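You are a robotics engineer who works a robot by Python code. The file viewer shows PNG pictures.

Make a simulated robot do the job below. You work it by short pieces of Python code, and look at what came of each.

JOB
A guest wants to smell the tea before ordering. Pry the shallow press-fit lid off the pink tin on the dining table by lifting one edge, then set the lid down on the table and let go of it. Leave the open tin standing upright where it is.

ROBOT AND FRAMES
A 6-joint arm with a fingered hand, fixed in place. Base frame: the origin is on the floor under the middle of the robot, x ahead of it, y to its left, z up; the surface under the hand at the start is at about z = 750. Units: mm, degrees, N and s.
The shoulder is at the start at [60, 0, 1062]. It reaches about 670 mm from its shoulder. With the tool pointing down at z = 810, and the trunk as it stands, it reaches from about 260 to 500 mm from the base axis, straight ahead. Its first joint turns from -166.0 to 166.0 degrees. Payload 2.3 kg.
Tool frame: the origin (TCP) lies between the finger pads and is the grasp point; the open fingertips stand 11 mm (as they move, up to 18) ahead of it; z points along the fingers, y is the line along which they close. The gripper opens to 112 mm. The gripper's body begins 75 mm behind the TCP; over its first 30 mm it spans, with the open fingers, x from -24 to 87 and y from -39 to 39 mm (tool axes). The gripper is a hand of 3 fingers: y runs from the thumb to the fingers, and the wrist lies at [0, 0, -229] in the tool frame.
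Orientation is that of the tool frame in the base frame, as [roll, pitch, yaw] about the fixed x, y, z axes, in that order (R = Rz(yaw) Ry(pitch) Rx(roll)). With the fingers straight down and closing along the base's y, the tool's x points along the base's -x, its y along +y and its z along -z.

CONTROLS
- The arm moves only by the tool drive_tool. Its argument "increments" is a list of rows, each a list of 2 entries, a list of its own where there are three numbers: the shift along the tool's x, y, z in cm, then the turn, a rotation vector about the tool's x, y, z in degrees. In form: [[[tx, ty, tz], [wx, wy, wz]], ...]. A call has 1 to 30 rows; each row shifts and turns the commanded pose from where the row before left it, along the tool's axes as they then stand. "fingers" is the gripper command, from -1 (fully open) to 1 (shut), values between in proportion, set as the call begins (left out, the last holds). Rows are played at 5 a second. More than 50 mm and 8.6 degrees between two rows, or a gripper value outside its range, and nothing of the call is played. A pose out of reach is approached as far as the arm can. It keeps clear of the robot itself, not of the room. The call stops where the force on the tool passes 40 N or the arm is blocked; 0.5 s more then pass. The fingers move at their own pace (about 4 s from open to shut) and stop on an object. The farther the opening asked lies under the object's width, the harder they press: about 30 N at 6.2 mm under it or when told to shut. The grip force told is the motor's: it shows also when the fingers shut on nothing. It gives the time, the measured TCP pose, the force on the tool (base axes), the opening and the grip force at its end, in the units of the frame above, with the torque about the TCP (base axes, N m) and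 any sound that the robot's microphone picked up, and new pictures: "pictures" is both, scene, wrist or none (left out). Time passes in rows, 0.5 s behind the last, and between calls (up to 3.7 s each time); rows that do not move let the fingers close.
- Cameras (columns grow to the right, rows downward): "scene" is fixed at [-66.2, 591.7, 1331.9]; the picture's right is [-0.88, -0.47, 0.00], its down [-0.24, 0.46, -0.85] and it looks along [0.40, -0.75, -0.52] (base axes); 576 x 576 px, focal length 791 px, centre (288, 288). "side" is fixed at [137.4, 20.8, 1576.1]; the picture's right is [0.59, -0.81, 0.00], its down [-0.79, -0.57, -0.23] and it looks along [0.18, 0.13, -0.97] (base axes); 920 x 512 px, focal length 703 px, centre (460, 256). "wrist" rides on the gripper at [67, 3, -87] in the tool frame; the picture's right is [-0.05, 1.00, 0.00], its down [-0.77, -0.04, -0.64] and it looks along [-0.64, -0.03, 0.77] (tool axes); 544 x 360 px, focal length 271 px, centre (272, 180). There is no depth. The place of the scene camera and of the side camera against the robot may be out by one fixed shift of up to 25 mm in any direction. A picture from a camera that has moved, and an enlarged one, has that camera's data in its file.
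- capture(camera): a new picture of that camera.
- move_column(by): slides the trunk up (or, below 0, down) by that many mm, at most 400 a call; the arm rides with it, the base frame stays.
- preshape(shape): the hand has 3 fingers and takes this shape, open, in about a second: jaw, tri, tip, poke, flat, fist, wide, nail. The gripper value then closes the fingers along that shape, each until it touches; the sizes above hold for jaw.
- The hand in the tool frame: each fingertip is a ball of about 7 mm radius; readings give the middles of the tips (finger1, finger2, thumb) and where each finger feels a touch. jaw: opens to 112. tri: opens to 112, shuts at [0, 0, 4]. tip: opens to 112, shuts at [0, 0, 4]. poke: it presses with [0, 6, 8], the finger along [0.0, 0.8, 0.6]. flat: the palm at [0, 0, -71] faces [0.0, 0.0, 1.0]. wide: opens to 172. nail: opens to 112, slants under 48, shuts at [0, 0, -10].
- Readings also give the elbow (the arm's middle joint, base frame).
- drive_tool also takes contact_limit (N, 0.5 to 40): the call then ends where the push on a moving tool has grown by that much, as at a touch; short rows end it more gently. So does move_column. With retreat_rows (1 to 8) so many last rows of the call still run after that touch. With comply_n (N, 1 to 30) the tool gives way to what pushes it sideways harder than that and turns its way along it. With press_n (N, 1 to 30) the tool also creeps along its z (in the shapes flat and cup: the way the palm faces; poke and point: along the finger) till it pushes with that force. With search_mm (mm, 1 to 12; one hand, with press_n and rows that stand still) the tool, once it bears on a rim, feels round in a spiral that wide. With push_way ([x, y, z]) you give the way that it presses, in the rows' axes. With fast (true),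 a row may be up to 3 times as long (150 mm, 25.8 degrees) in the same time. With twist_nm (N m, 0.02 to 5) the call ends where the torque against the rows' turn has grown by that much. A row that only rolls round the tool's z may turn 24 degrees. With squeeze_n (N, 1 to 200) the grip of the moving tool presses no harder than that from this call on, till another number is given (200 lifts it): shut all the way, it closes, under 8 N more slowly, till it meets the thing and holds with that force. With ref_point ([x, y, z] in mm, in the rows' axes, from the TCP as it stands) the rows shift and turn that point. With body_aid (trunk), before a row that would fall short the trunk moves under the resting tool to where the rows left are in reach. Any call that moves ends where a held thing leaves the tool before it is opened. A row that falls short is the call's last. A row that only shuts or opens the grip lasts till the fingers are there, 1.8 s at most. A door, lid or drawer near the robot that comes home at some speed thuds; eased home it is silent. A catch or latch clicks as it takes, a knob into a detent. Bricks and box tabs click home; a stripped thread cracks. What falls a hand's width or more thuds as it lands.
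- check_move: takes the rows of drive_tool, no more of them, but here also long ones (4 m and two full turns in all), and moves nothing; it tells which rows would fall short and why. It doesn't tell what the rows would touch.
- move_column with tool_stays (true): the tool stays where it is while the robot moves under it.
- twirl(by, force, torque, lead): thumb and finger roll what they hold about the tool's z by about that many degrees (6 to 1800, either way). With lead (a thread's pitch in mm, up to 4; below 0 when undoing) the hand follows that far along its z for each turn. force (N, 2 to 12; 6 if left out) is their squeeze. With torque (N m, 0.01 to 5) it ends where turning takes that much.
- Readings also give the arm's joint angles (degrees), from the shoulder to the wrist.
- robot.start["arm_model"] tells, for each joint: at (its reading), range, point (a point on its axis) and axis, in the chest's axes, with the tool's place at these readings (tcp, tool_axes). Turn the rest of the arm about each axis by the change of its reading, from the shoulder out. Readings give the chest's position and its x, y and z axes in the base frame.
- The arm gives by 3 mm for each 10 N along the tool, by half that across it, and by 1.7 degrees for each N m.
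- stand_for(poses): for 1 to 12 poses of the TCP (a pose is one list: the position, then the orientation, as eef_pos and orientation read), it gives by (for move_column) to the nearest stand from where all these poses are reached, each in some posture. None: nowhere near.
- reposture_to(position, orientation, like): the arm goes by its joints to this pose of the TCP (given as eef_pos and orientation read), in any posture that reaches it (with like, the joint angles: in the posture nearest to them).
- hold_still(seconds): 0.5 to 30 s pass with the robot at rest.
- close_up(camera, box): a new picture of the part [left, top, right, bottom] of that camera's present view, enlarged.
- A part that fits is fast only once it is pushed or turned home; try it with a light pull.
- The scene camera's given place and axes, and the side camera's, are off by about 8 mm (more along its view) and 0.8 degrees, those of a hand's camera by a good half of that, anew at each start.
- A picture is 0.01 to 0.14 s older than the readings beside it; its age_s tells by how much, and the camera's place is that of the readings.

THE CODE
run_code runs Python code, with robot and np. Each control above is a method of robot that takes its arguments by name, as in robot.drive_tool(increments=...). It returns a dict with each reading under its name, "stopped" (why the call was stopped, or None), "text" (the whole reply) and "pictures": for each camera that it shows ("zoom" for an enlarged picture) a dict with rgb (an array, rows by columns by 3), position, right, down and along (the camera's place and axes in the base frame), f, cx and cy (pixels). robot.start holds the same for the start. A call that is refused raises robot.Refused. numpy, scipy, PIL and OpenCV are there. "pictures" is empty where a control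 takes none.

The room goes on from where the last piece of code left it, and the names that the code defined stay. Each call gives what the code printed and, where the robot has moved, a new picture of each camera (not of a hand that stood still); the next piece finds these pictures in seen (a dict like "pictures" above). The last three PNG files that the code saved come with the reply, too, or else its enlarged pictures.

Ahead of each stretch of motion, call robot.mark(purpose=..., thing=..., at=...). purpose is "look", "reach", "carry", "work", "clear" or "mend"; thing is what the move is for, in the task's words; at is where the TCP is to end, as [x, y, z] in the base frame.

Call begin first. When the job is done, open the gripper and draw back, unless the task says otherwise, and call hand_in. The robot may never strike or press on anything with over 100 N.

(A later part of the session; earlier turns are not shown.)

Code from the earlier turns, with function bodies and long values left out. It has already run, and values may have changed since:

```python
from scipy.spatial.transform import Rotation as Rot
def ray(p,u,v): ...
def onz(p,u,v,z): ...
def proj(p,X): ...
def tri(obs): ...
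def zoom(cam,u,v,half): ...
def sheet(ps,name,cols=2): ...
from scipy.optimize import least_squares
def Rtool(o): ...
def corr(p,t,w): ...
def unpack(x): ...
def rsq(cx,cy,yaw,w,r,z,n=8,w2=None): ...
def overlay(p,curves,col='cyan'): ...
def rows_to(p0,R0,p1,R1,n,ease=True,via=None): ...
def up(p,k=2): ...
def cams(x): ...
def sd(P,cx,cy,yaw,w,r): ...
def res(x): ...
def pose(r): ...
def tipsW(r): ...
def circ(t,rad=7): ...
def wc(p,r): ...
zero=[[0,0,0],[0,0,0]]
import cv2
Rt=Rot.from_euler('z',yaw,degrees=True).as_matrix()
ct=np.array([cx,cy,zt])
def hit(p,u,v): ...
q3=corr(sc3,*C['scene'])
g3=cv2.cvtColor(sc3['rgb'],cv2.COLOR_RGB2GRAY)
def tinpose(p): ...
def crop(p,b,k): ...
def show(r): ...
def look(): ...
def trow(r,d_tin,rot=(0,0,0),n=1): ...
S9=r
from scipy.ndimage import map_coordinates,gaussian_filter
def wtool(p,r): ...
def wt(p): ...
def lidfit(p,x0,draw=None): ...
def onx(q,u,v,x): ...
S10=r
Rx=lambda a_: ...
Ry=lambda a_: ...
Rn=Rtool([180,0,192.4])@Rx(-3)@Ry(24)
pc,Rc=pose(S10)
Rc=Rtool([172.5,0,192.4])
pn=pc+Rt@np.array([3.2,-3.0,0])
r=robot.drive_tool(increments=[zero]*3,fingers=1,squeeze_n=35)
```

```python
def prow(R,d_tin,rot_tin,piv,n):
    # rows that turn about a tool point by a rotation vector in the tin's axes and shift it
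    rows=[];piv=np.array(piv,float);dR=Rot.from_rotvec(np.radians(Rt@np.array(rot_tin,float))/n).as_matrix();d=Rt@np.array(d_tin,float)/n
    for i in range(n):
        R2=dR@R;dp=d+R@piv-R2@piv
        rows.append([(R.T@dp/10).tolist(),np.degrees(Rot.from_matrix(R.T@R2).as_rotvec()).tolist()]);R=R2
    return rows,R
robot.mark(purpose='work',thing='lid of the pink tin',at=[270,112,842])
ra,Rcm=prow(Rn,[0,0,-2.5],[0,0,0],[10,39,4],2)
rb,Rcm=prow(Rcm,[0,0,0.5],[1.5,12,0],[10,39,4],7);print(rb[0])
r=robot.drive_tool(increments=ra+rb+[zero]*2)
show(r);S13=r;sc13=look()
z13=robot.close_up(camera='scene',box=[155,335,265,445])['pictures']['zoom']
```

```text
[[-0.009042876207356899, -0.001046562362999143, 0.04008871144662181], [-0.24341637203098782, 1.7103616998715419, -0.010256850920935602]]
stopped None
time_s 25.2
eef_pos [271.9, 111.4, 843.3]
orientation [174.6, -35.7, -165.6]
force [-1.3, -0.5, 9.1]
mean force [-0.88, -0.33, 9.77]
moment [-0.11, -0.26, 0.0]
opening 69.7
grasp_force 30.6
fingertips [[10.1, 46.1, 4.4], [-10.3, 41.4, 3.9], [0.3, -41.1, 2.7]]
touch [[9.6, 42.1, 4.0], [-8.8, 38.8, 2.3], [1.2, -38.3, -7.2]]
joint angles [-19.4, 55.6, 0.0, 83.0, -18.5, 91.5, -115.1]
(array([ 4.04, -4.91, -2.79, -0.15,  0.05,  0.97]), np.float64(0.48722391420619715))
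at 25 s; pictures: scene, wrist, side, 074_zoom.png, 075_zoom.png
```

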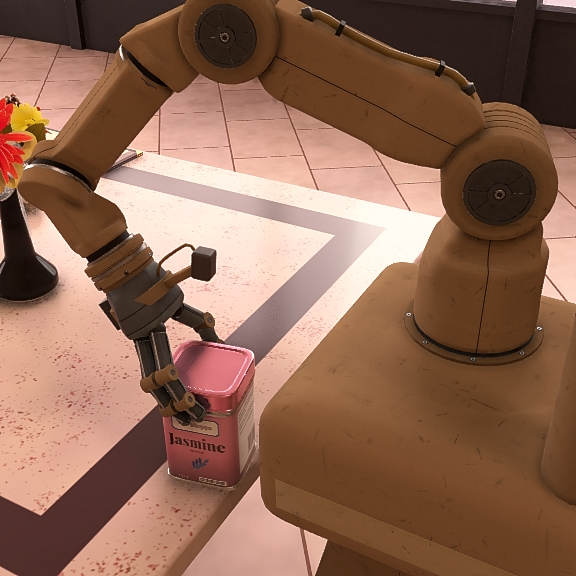

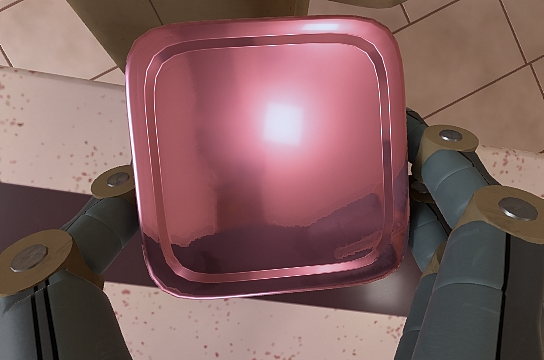

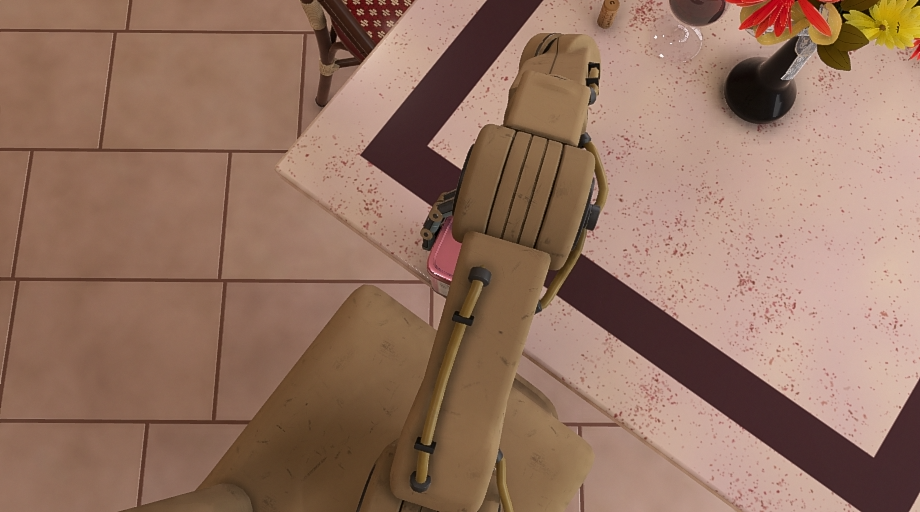

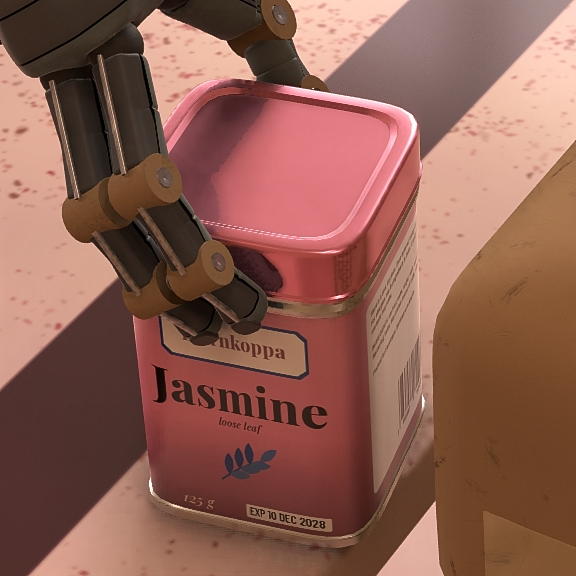

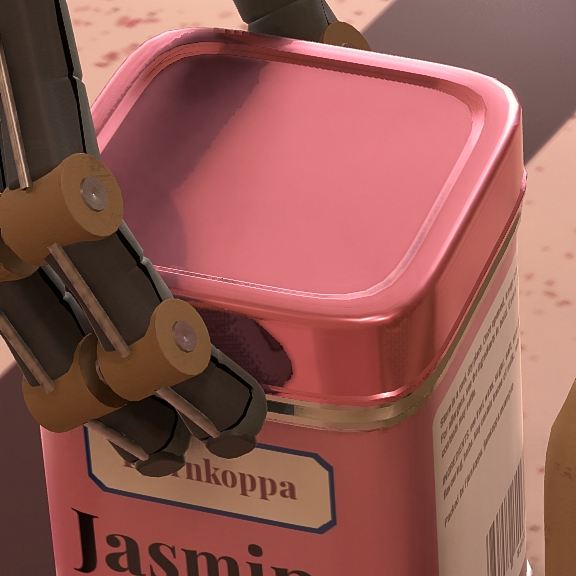

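```python
m=np.zeros_like(g3);cv2.fillPoly(m,[np.array([(160,385),(250,390),(340,380),(378,320),(416,245),(424,410),(380,505),(345,530),(180,505)])],255)
F3=cv2.goodFeaturesToTrack(g3,200,0.02,5,mask=m);print(tinpose(sc13))
robot.mark(purpose='mend',thing='rim of the lid of the pink tin',at=[271,112,838])
ra,Rcm2=prow(Rcm,[0,0,-3.2],[3,-7,0],[10,39,4],5)
r=robot.drive_tool(increments=[zero]*2+ra+[zero]*2,squeeze_n=3);Rcm=Rcm2
show(r);S14=r;sc14=look()
z14=robot.close_up(camera='scene',box=[155,335,265,445])['pictures']['zoom']
```

```text
(array([ 4.04, -5.16, -3.45,  0.21,  0.15,  0.72]), np.float64(0.26982098708083413))
stopped None
time_s 27.1
eef_pos [271.3, 112.8, 837.3]
orientation [171.5, -28.7, -163.7]
force [-1.1, 1.3, 2.4]
mean force [-0.99, 0.81, 2.03]
moment [0.03, 0.03, 0.01]
opening 72.6
grasp_force 3.6
fingertips [[9.5, 45.4, 4.1], [-10.3, 41.4, 3.9], [-0.1, -43.7, 3.6]]
touch [[11.0, 41.5, -0.7], [-9.9, 37.4, 2.3], [0.2, -37.6, 3.3]]
joint angles [-18.5, 49.7, 0.0, 93.6, -11.3, 77.3, -114.4]
(array([ 4.97, -7.36, -5.07,  0.42,  0.12,  1.1 ]), np.float64(0.3790028100205518))
at 27 s; pictures: scene, wrist, side, 078_zoom.png, 079_zoom.png
```

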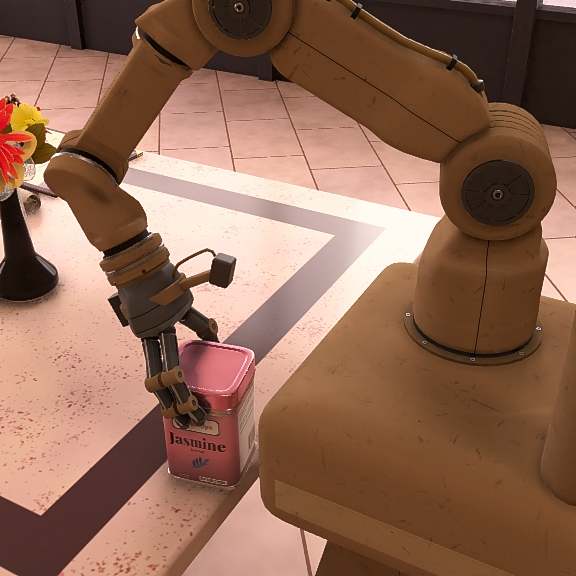

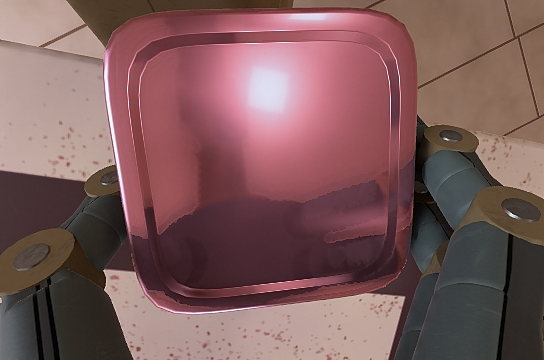

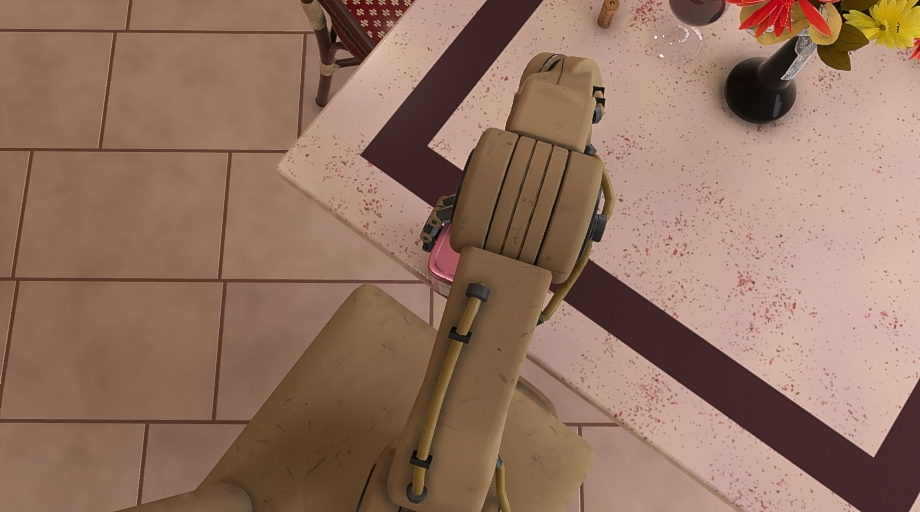

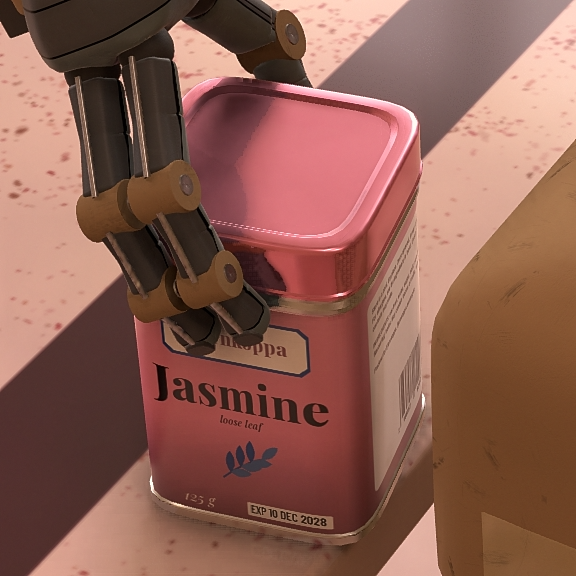

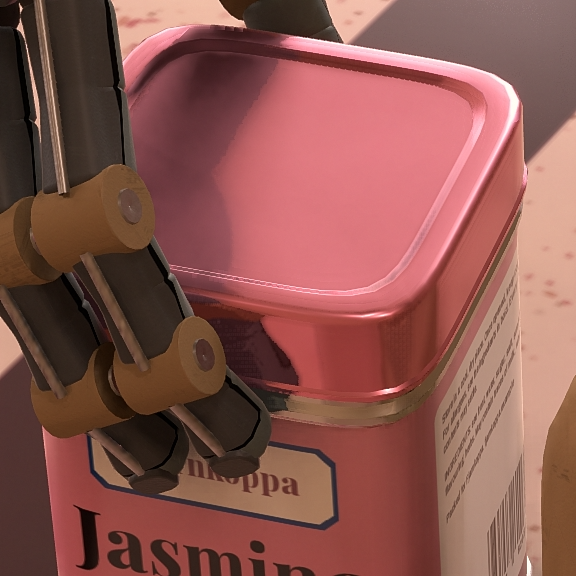

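```python
def tinpose(p,wz=30):
    g=cv2.cvtColor(p['rgb'],cv2.COLOR_RGB2GRAY)
    hp=lambda g:np.clip(128+300*(g/ (gaussian_filter(g.astype(float),6)+8)-0.9),0,255).astype(np.uint8)
    F,st,er=cv2.calcOpticalFlowPyrLK(hp(g3),hp(g),F3,None,winSize=(21,21),maxLevel=4)
    X=[];U=[]
    for a_,b_,s_ in zip(F3[:,0],F[:,0],st[:,0]):
        h=hit(q3,*a_)
        if s_ and h is not None: X.append(h);U.append(b_)
    X=np.array(X);U=np.array(U)
    def full(y):
        Rr=Rot.from_rotvec(np.radians(y[2:]));return Rr,np.r_[y[:2],-Rr.apply(rsq(0,0,0,71,13,0))[:,2].min()]
    def rs(y):
        Rr,t=full(y);return (proj(q3,(Rr.apply(X)+t)@Rt.T+ct)-U).ravel()
    f=least_squares(rs,np.array([0,0,.1,.01,0]),loss='soft_l1',f_scale=.5)
    return np.r_[full(f.x)[1],f.x[2:]],np.median(np.abs(f.fun))
print(tinpose(sc14))
robot.mark(purpose='work',thing='lid of the pink tin',at=[271,113,836])
ra,Rcm=prow(Rcm,[0,0,-2.8],[0,0,0],[10,0,4],2)
rb,Rcm=prow(Rcm,[0,2,0],[4,10,0],[10,0,3],7)
r=robot.drive_tool(increments=[zero]*2+ra+rb+[zero]*2,fingers=1,squeeze_n=35)
show(r);S15=r;sc15=look()
z15=robot.close_up(camera='scene',box=[155,335,265,445])['pictures']['zoom']
```

```text
(array([ 2.88, -3.23,  0.48, -0.68, -0.15,  1.16]), np.float64(0.7327091092765272))
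stopped None
time_s 29.8
eef_pos [272.0, 113.2, 835.9]
orientation [167.2, -38.1, -161.2]
force [2.3, -3.4, 15.2]
mean force [1.48, -2.48, 14.45]
moment [-0.83, -0.33, 0.07]
opening 65.7
grasp_force 29.8
fingertips [[9.4, 42.4, 3.8], [-9.5, 39.2, 4.0], [-0.1, -41.3, 3.3]]
touch [[10.8, 41.6, -1.1], [-9.5, 34.4, 2.5], [-0.4, -38.3, 2.8]]
joint angles [-16.8, 60.3, 0.0, 78.3, -17.2, 95.9, -122.5]
EXTRA heard pop
(array([ 3.82, -2.03,  0.25,  0.32, -0.12, -0.41]), np.float64(0.6323164137258459))
at 30 s; pictures: scene, wrist, side, 082_zoom.png, 083_zoom.png
```

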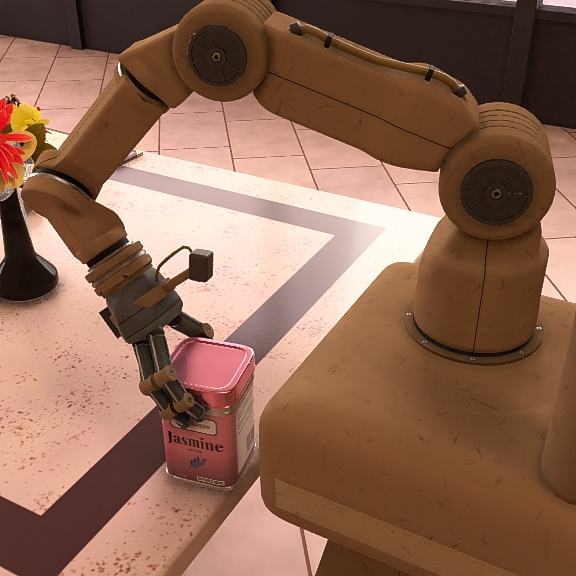

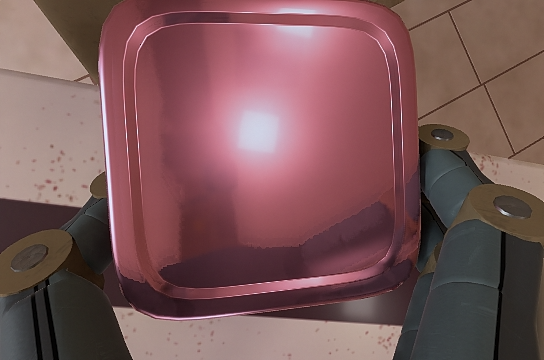

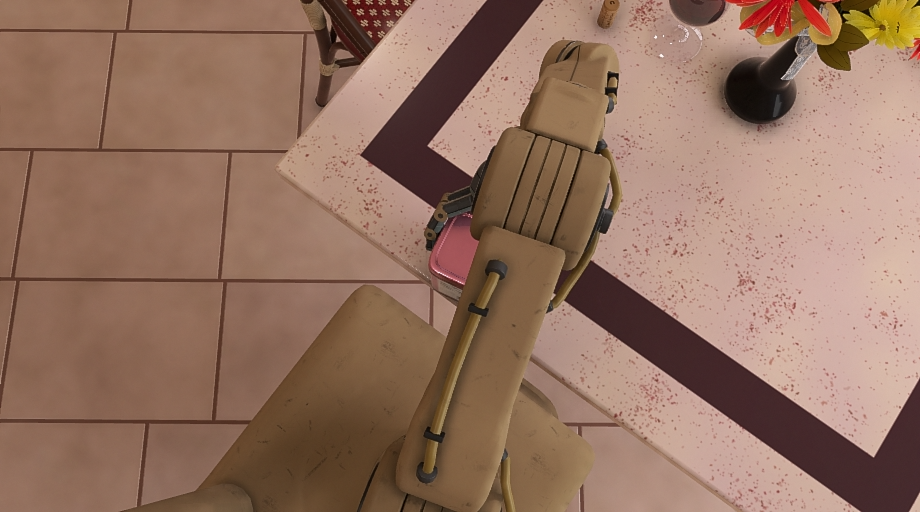

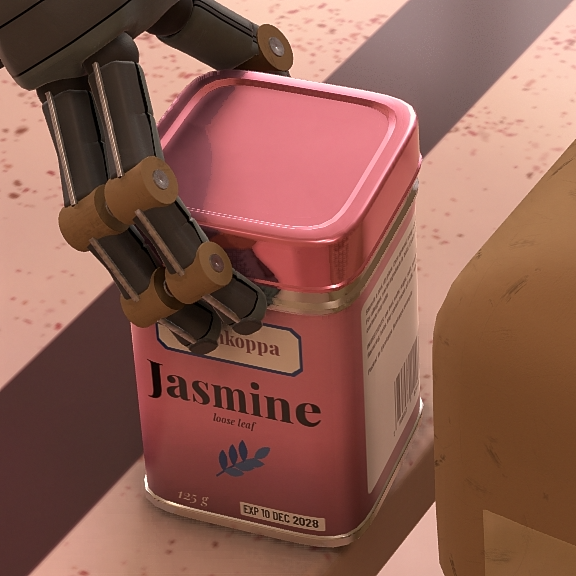

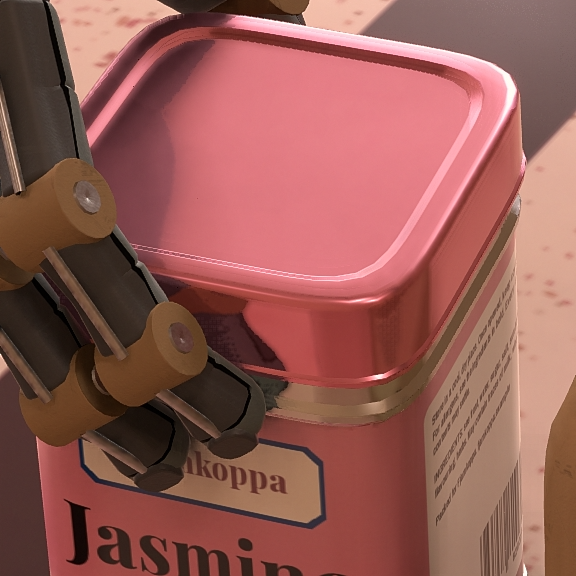

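```python
def chain(p,R,rows):
    p=np.array(p,float)
    for t,w_ in rows: p=p+R@np.array(t)*10;R=R@Rot.from_rotvec(np.radians(w_)).as_matrix()
    return p,R
pcm,Rc_=pn,Rn
for d,ro,pv,n in[([0,0,-2.5],[0,0,0],[10,39,4],2),([0,0,.5],[1.5,12,0],[10,39,4],7),([0,0,-3.2],[3,-7,0],[10,39,4],5),([0,0,-2.8],[0,0,0],[10,0,4],2),([0,2,0],[4,10,0],[10,0,3],7)]:
    pcm,Rc_=chain(pcm,Rc_,prow(Rc_,d,ro,pv,n)[0])
print(pcm,Rot.from_matrix(Rc_).as_euler('xyz',degrees=True))
pg=np.array([270.0,114.2,865.5]);Rg=Rtool([180,0,192.2])
robot.mark(purpose='reach',thing='lid of the pink tin',at=pg.tolist())
r=robot.drive_tool(increments=[zero]*3+rows_to(pcm,Rc_,pg,Rg,9),fingers=-0.68)
show(r);S16=r;sc16=look()
z16=robot.close_up(camera='scene',box=[155,335,265,445])['pictures']['zoom']
print(lidfit(robot.capture(camera='wrist')['pictures']['wrist'],[0,0,-4,0,0,0]))
```

```text
[270.17 114.88 832.97] [ 165.37  -38.24 -160.16]
stopped None
time_s 34.6
eef_pos [269.6, 115.1, 863.5]
orientation [179.9, 0.0, -167.8]
force [1.1, 0.5, 0.3]
moment [0.0, 0.02, -0.03]
opening 95.1
grasp_force 0.1
fingertips [[10.8, 54.2, 4.3], [-10.0, 53.6, 4.7], [0.6, -54.7, 4.6]]
joint angles [-28.0, 21.5, 0.0, 129.9, -8.0, 33.2, -83.0]
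(array([ 3.69, -2.18,  0.12, -0.16,  0.04, -0.42]), np.float64(0.04994379141078298))
(array([ 0.07, -0.84, -3.3 , -0.47, -0.6 ,  1.81]), np.float64(0.27888827436147984))
at 35 s; pictures: scene, wrist, side, 086_zoom.png, 087_zoom.png
```

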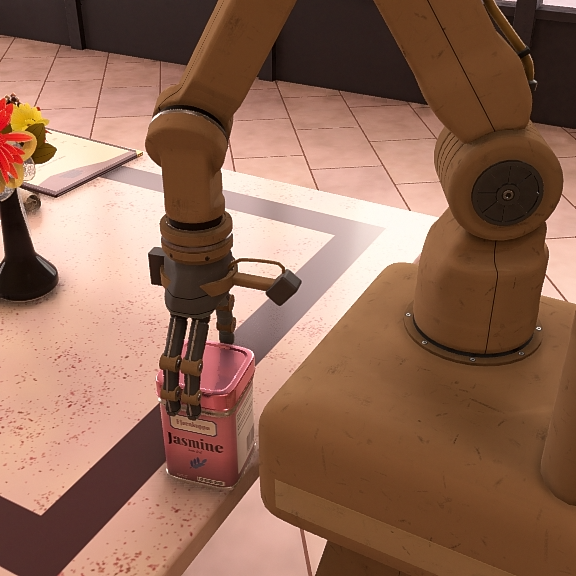

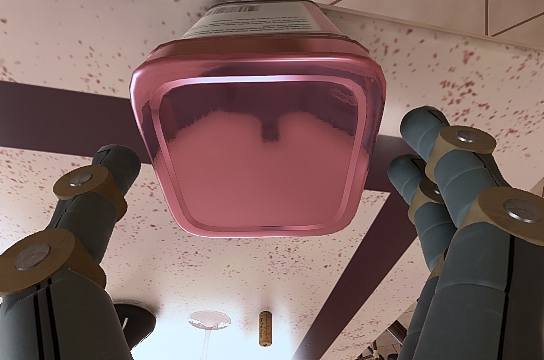

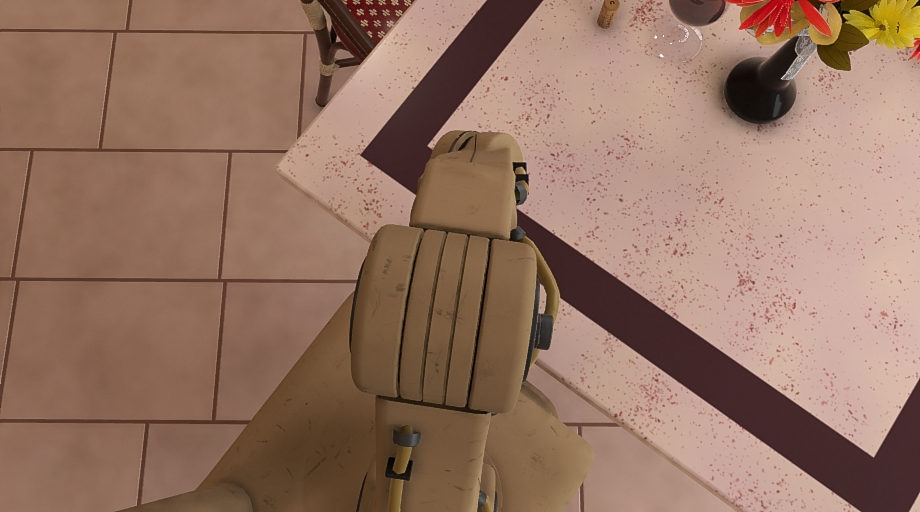

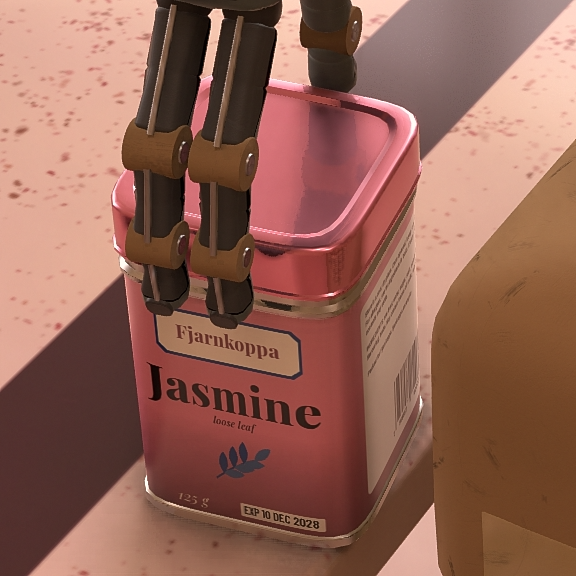

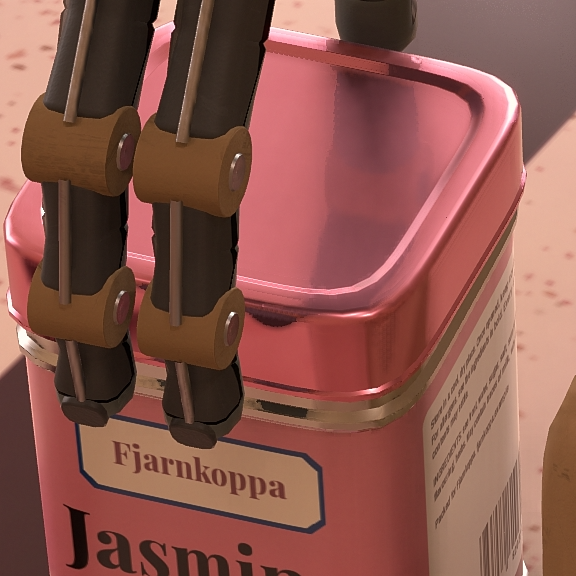

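```python
r=robot.drive_tool(increments=[[[0,0,0],[0,0,0.9]]]+[zero]*2,fingers=1,squeeze_n=9)
show(r);S17=r
robot.mark(purpose='work',thing='lid of the pink tin',at=[270,114,875])
Rg=Rtool([180,0,191.3])
ra,Rcm=prow(Rg,[0,0,1.5],[2,0,0],[0,-39,4],2)
rb,Rcm=prow(Rcm,[0,0,7],[0,0,0],[0,0,0],3)
pcm,Rcm=chain(pg,Rg,ra+rb)
if r['grasp_force']>5 and r['opening']>68:
    r=robot.drive_tool(increments=ra+rb)
    show(r);S18=r;sc18=look()
```

```text
stopped None
time_s 35.7
eef_pos [269.3, 115.5, 863.8]
orientation [179.9, -0.1, -168.9]
force [-0.4, 1.1, -0.9]
mean force [-0.28, 0.33, 0.04]
moment [-0.06, 0.0, -0.04]
opening 77.1
grasp_force 5.9
fingertips [[10.7, 43.6, 4.2], [-9.7, 43.9, 3.0], [0.5, -49.6, 2.6]]
touch [[9.3, 37.5, 3.7], [-10.3, 38.1, 4.4], [-0.7, -42.7, 1.5]]
joint angles [-28.1, 21.4, 0.0, 129.9, -8.1, 33.3, -81.9]
stopped None
time_s 37.1
eef_pos [271.6, 114.2, 873.2]
orientation [178.1, 0.0, -169.0]
force [-0.1, 0.9, -0.7]
moment [0.0, 0.01, 0.0]
opening 74.1
grasp_force 9.3
fingertips [[10.7, 42.5, 4.4], [-9.7, 42.8, 4.2], [-0.7, -47.6, 3.0]]
touch [[9.4, 38.9, 3.7], [-10.1, 38.6, 4.0], [0.0, -43.9, 2.2]]
joint angles [-26.2, 19.2, 0.0, 130.0, -5.2, 35.2, -87.3]
(array([ 3.84, -2.3 ,  0.28, -0.11,  0.38, -0.66]), np.float64(0.4654460852257216))
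at 37 s; pictures: scene, wrist, side, 092_zoom.png
```

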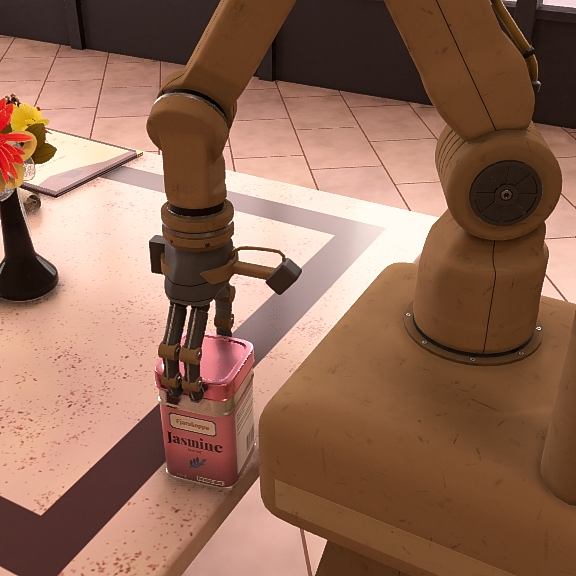

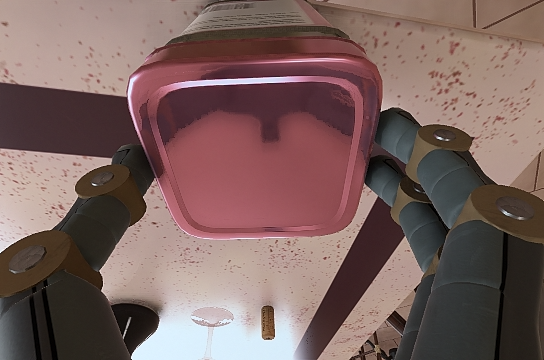

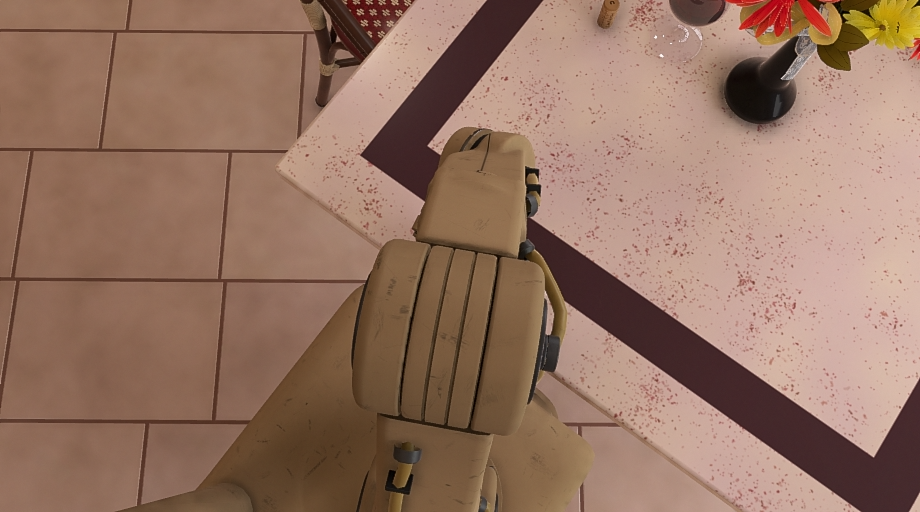

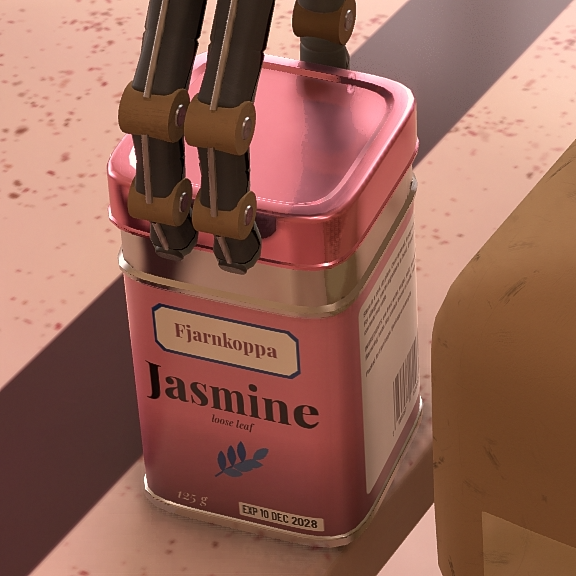

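```python
from scipy.interpolate import PchipInterpolator
W=np.array([pcm,[pcm[0],pcm[1],897],[290,146,911],[332,213,898],[353,247,845],[355,250,781]])
tk=np.array([0,4,7,10,13,18]);sp=PchipInterpolator(tk,W)
Rf=Rtool([180,0,191.3]);rv=Rot.from_matrix(Rcm.T@Rf).as_rotvec()
rows=[];pp,Rp=pcm,Rcm
for i in range(1,19):
    p=sp(i);R=Rcm@Rot.from_rotvec(rv*np.clip((i-4)/10,0,1)).as_matrix()
    rows.append([(Rp.T@(p-pp)/10).tolist(),np.degrees(Rot.from_matrix(Rp.T@R).as_rotvec()).tolist()]);pp,Rp=p,R
    print(i,Rt.T@(p-[270,114,0]))
ck=robot.check_move(increments=rows+[[[0,0,2],[0,0,0]]])['text'];print(ck)
if ck.startswith('every row'):
    robot.mark(purpose='carry',thing='lid of the pink tin',at=[355,250,767])
    r=robot.drive_tool(increments=rows);pcm,Rcm=pp,Rp
    show(r);S19=r;sc19=look()
```

```text
1 [  0.04   0.03 881.09]
2 [  0.04   0.03 886.6 ]
3 [  0.04   0.03 891.9 ]
4 [  0.04   0.03 897.  ]
5 [  4.2    4.34 902.85]
6 [ 14.17  14.68 908.48]
7 [ 26.21  27.15 911.  ]
8 [ 43.    44.48 909.18]
9 [ 64.14  66.27 904.46]
10 [ 81.21  83.96 898.  ]
11 [ 93.58  96.9  884.51]
12 [103.92 107.74 863.88]
13 [108.82 112.86 845.  ]
14 [109.76 113.78 830.28]
15 [110.49 114.49 816.32]
16 [111.   114.99 803.33]
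17 [111.3  115.28 791.49]
18 [111.4  115.37 781.  ]
every row is in reach
fingertips at the last pose, as now bent (base frame): [[337.0, 290.0, 756.0], [357.0, 294.0, 756.0], [365.0, 203.0, 757.0]]
stopped None
time_s 41.2
eef_pos [356.9, 250.6, 781.2]
orientation [179.7, -0.1, -168.8]
force [-0.1, 0.2, 0.4]
moment [-0.03, 0.02, 0.0]
opening 74.0
grasp_force 8.5
fingertips [[10.7, 42.5, 4.4], [-9.7, 42.8, 4.2], [-0.7, -47.6, 3.0]]
touch [[9.9, 39.0, 3.5], [-9.5, 38.6, 4.0], [0.0, -43.6, 1.3]]
joint angles [-39.8, 62.9, 0.0, 72.6, -13.0, 51.7, -75.4]
(array([ 3.89, -2.2 ,  0.1 ,  0.12,  0.06, -0.84]), np.float64(0.491813378695781))
at 41 s; pictures: scene, wrist, side, 096_zoom.png
```

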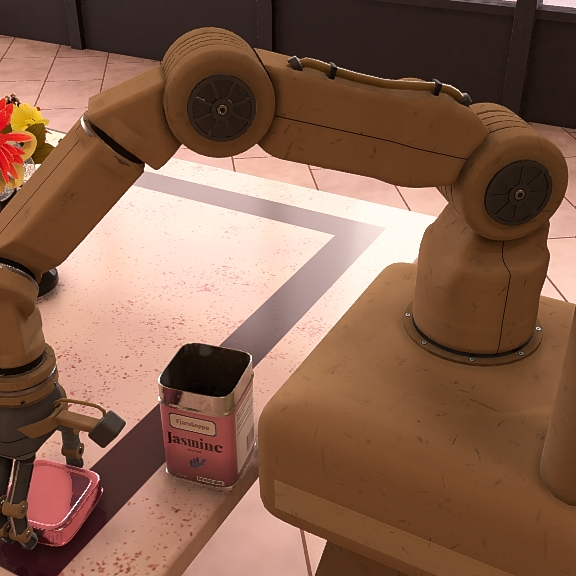

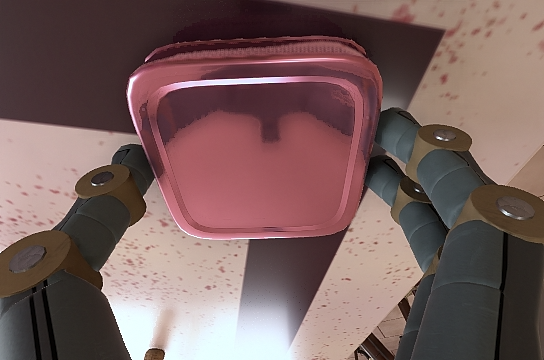

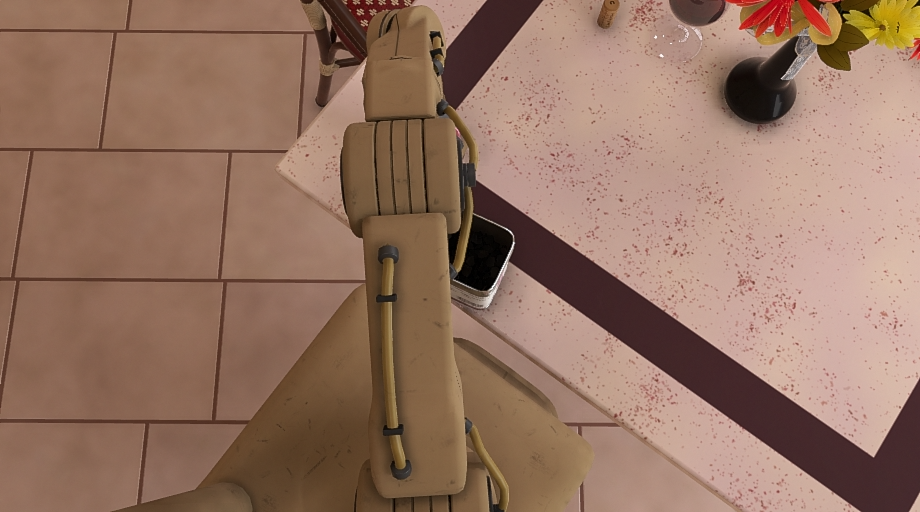

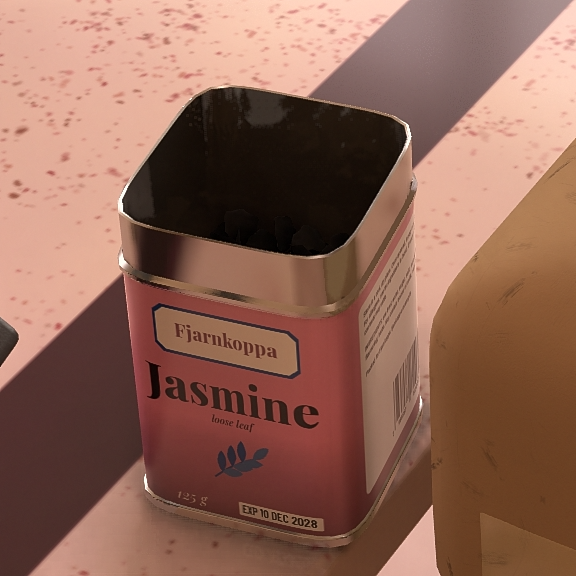

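```python
r=robot.drive_tool(increments=[[[0,0,.45],[0,0,0]]]*2+[[[0,0,.15],[0,0,0]]]*8,contact_limit=3)
show(r);S20=r
z20=robot.close_up(camera='scene',box=[0,440,130,570])['pictures']['zoom']
```

```text
stopped stopped in row 9: the force on the tool changed by as much as was asked; the commanded pose now lies on the row's line, as far along as the tool got
time_s 43.4
eef_pos [355.8, 250.8, 765.6]
orientation [179.8, -0.1, -168.8]
force [0.7, 0.3, 0.6]
moment [-0.02, -0.03, 0.0]
opening 73.8
grasp_force 9.1
fingertips [[10.7, 42.5, 4.4], [-9.7, 42.8, 4.2], [-0.7, -47.6, 3.0]]
touch [[9.5, 39.7, 4.3], [-9.9, 38.7, 4.3], [-0.4, -41.7, 2.8]]
joint angles [-39.8, 65.9, 0.0, 71.2, -12.5, 49.9, -74.8]
EXTRA stopped in row 9 the force on the tool changed by as much as was asked; the commanded pose now lies on the row's line, as far along as the tool got
at 43 s; pictures: scene, wrist, side, 099_zoom.png
```

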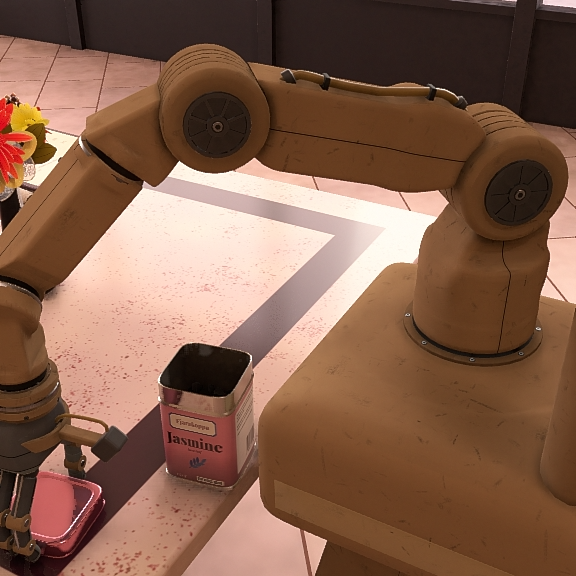

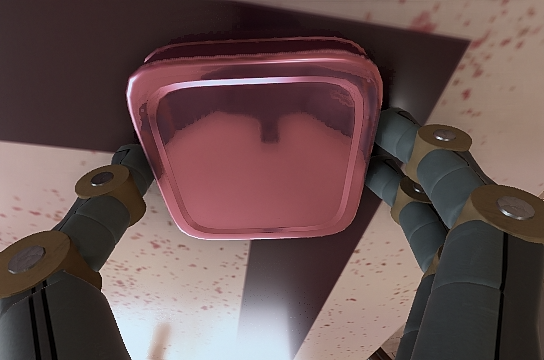

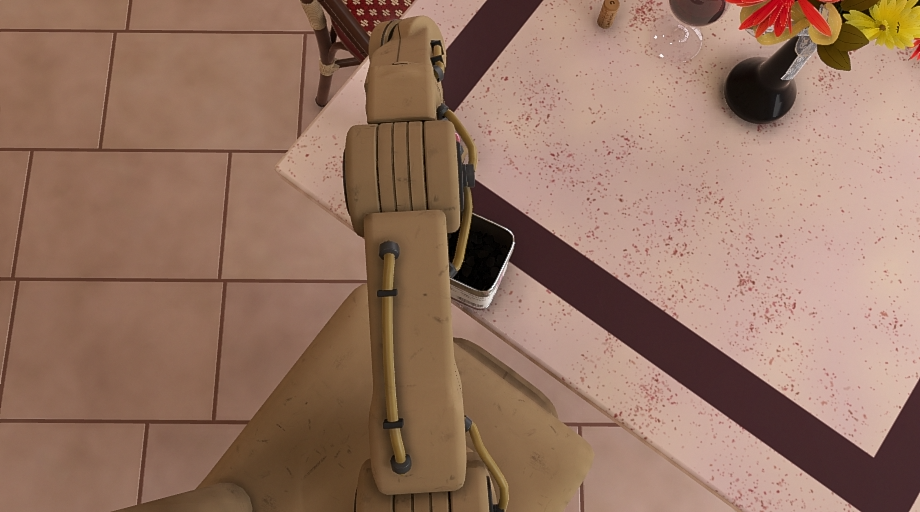

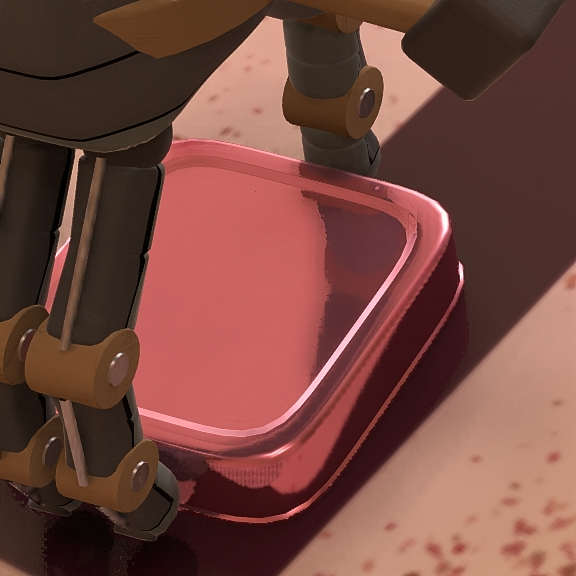

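```python
robot.mark(purpose='clear',thing='lid of the pink tin',at=[355,250,925])
r=robot.drive_tool(increments=[zero]*3+rows_to([355,250,765.6],Rf,[355,250,925],Rf,9),fingers=-1)
show(r);sc21=look()
z21=robot.close_up(camera='scene',box=[0,300,276,576])['pictures']['zoom']
```

```text
stopped None
time_s 47.5
eef_pos [356.0, 251.3, 923.7]
orientation [179.7, -0.1, -168.8]
force [0.1, -0.6, 0.2]
moment [-0.05, 0.01, -0.02]
opening 112.1
grasp_force 0.0
fingertips [[9.5, 62.2, 5.3], [-10.4, 63.5, 5.2], [-0.5, -63.9, 3.9]]
joint angles [-39.8, 43.7, 0.0, 69.0, -22.1, 79.3, -84.0]
(array([ 3.86, -2.24,  0.09,  0.1 ,  0.07, -0.9 ]), np.float64(0.47003880933911546))
at 47 s; pictures: scene, wrist, side, 102_zoom.png, 103_zoom.png
```

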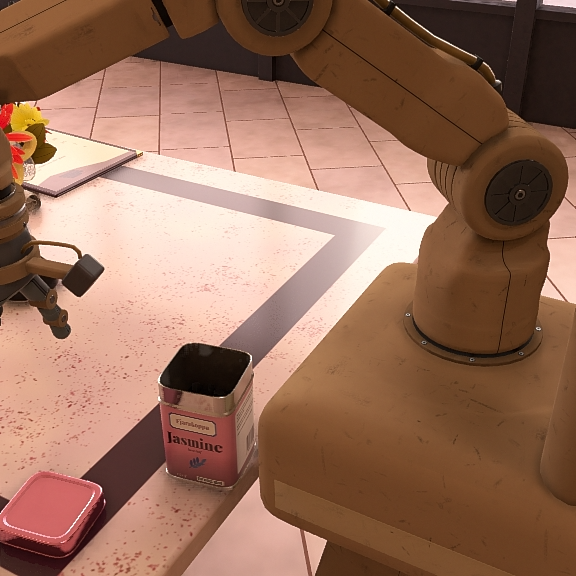

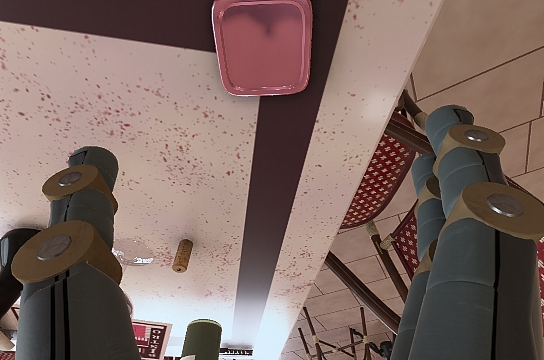

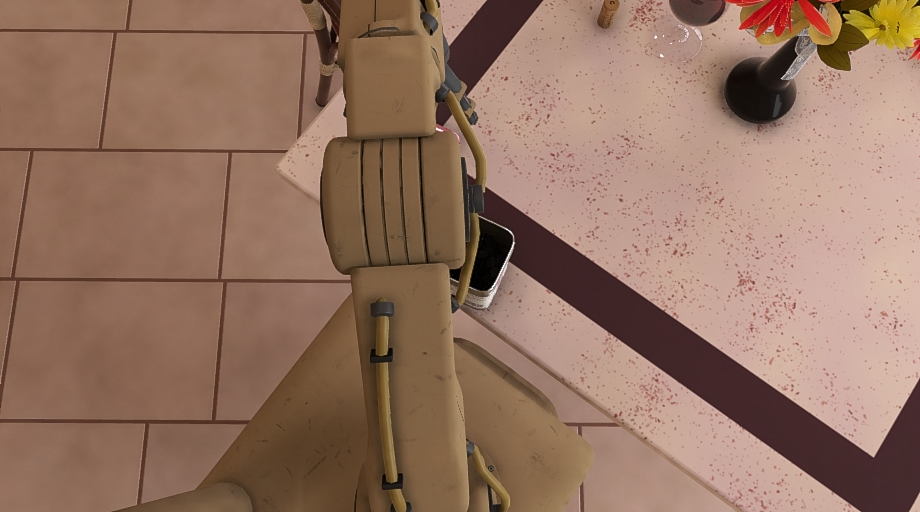

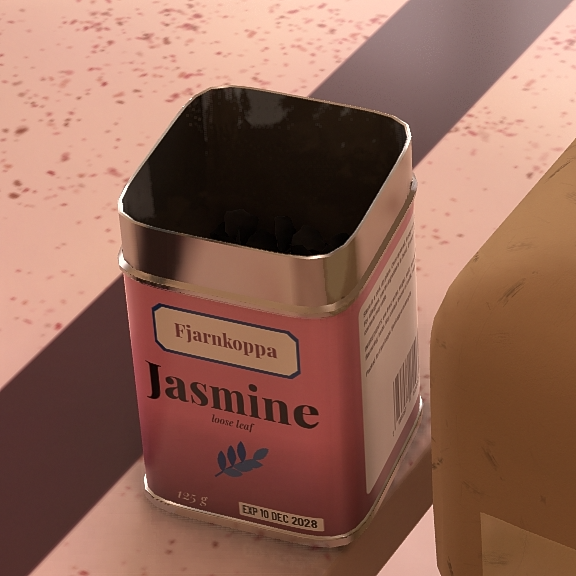

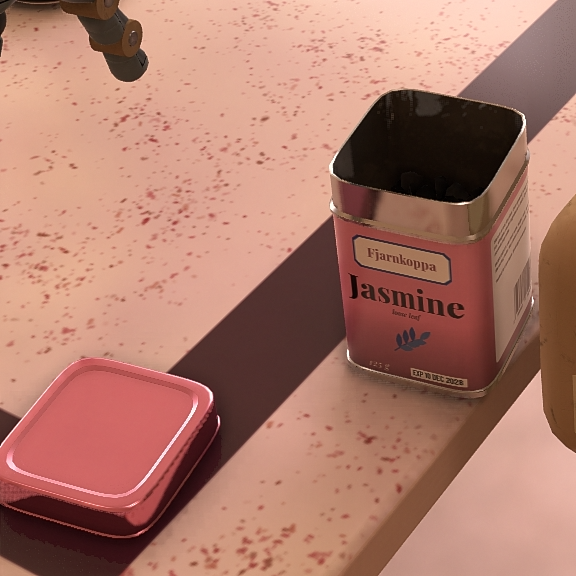

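Request:
hand_in()

```text
Handed in.
```

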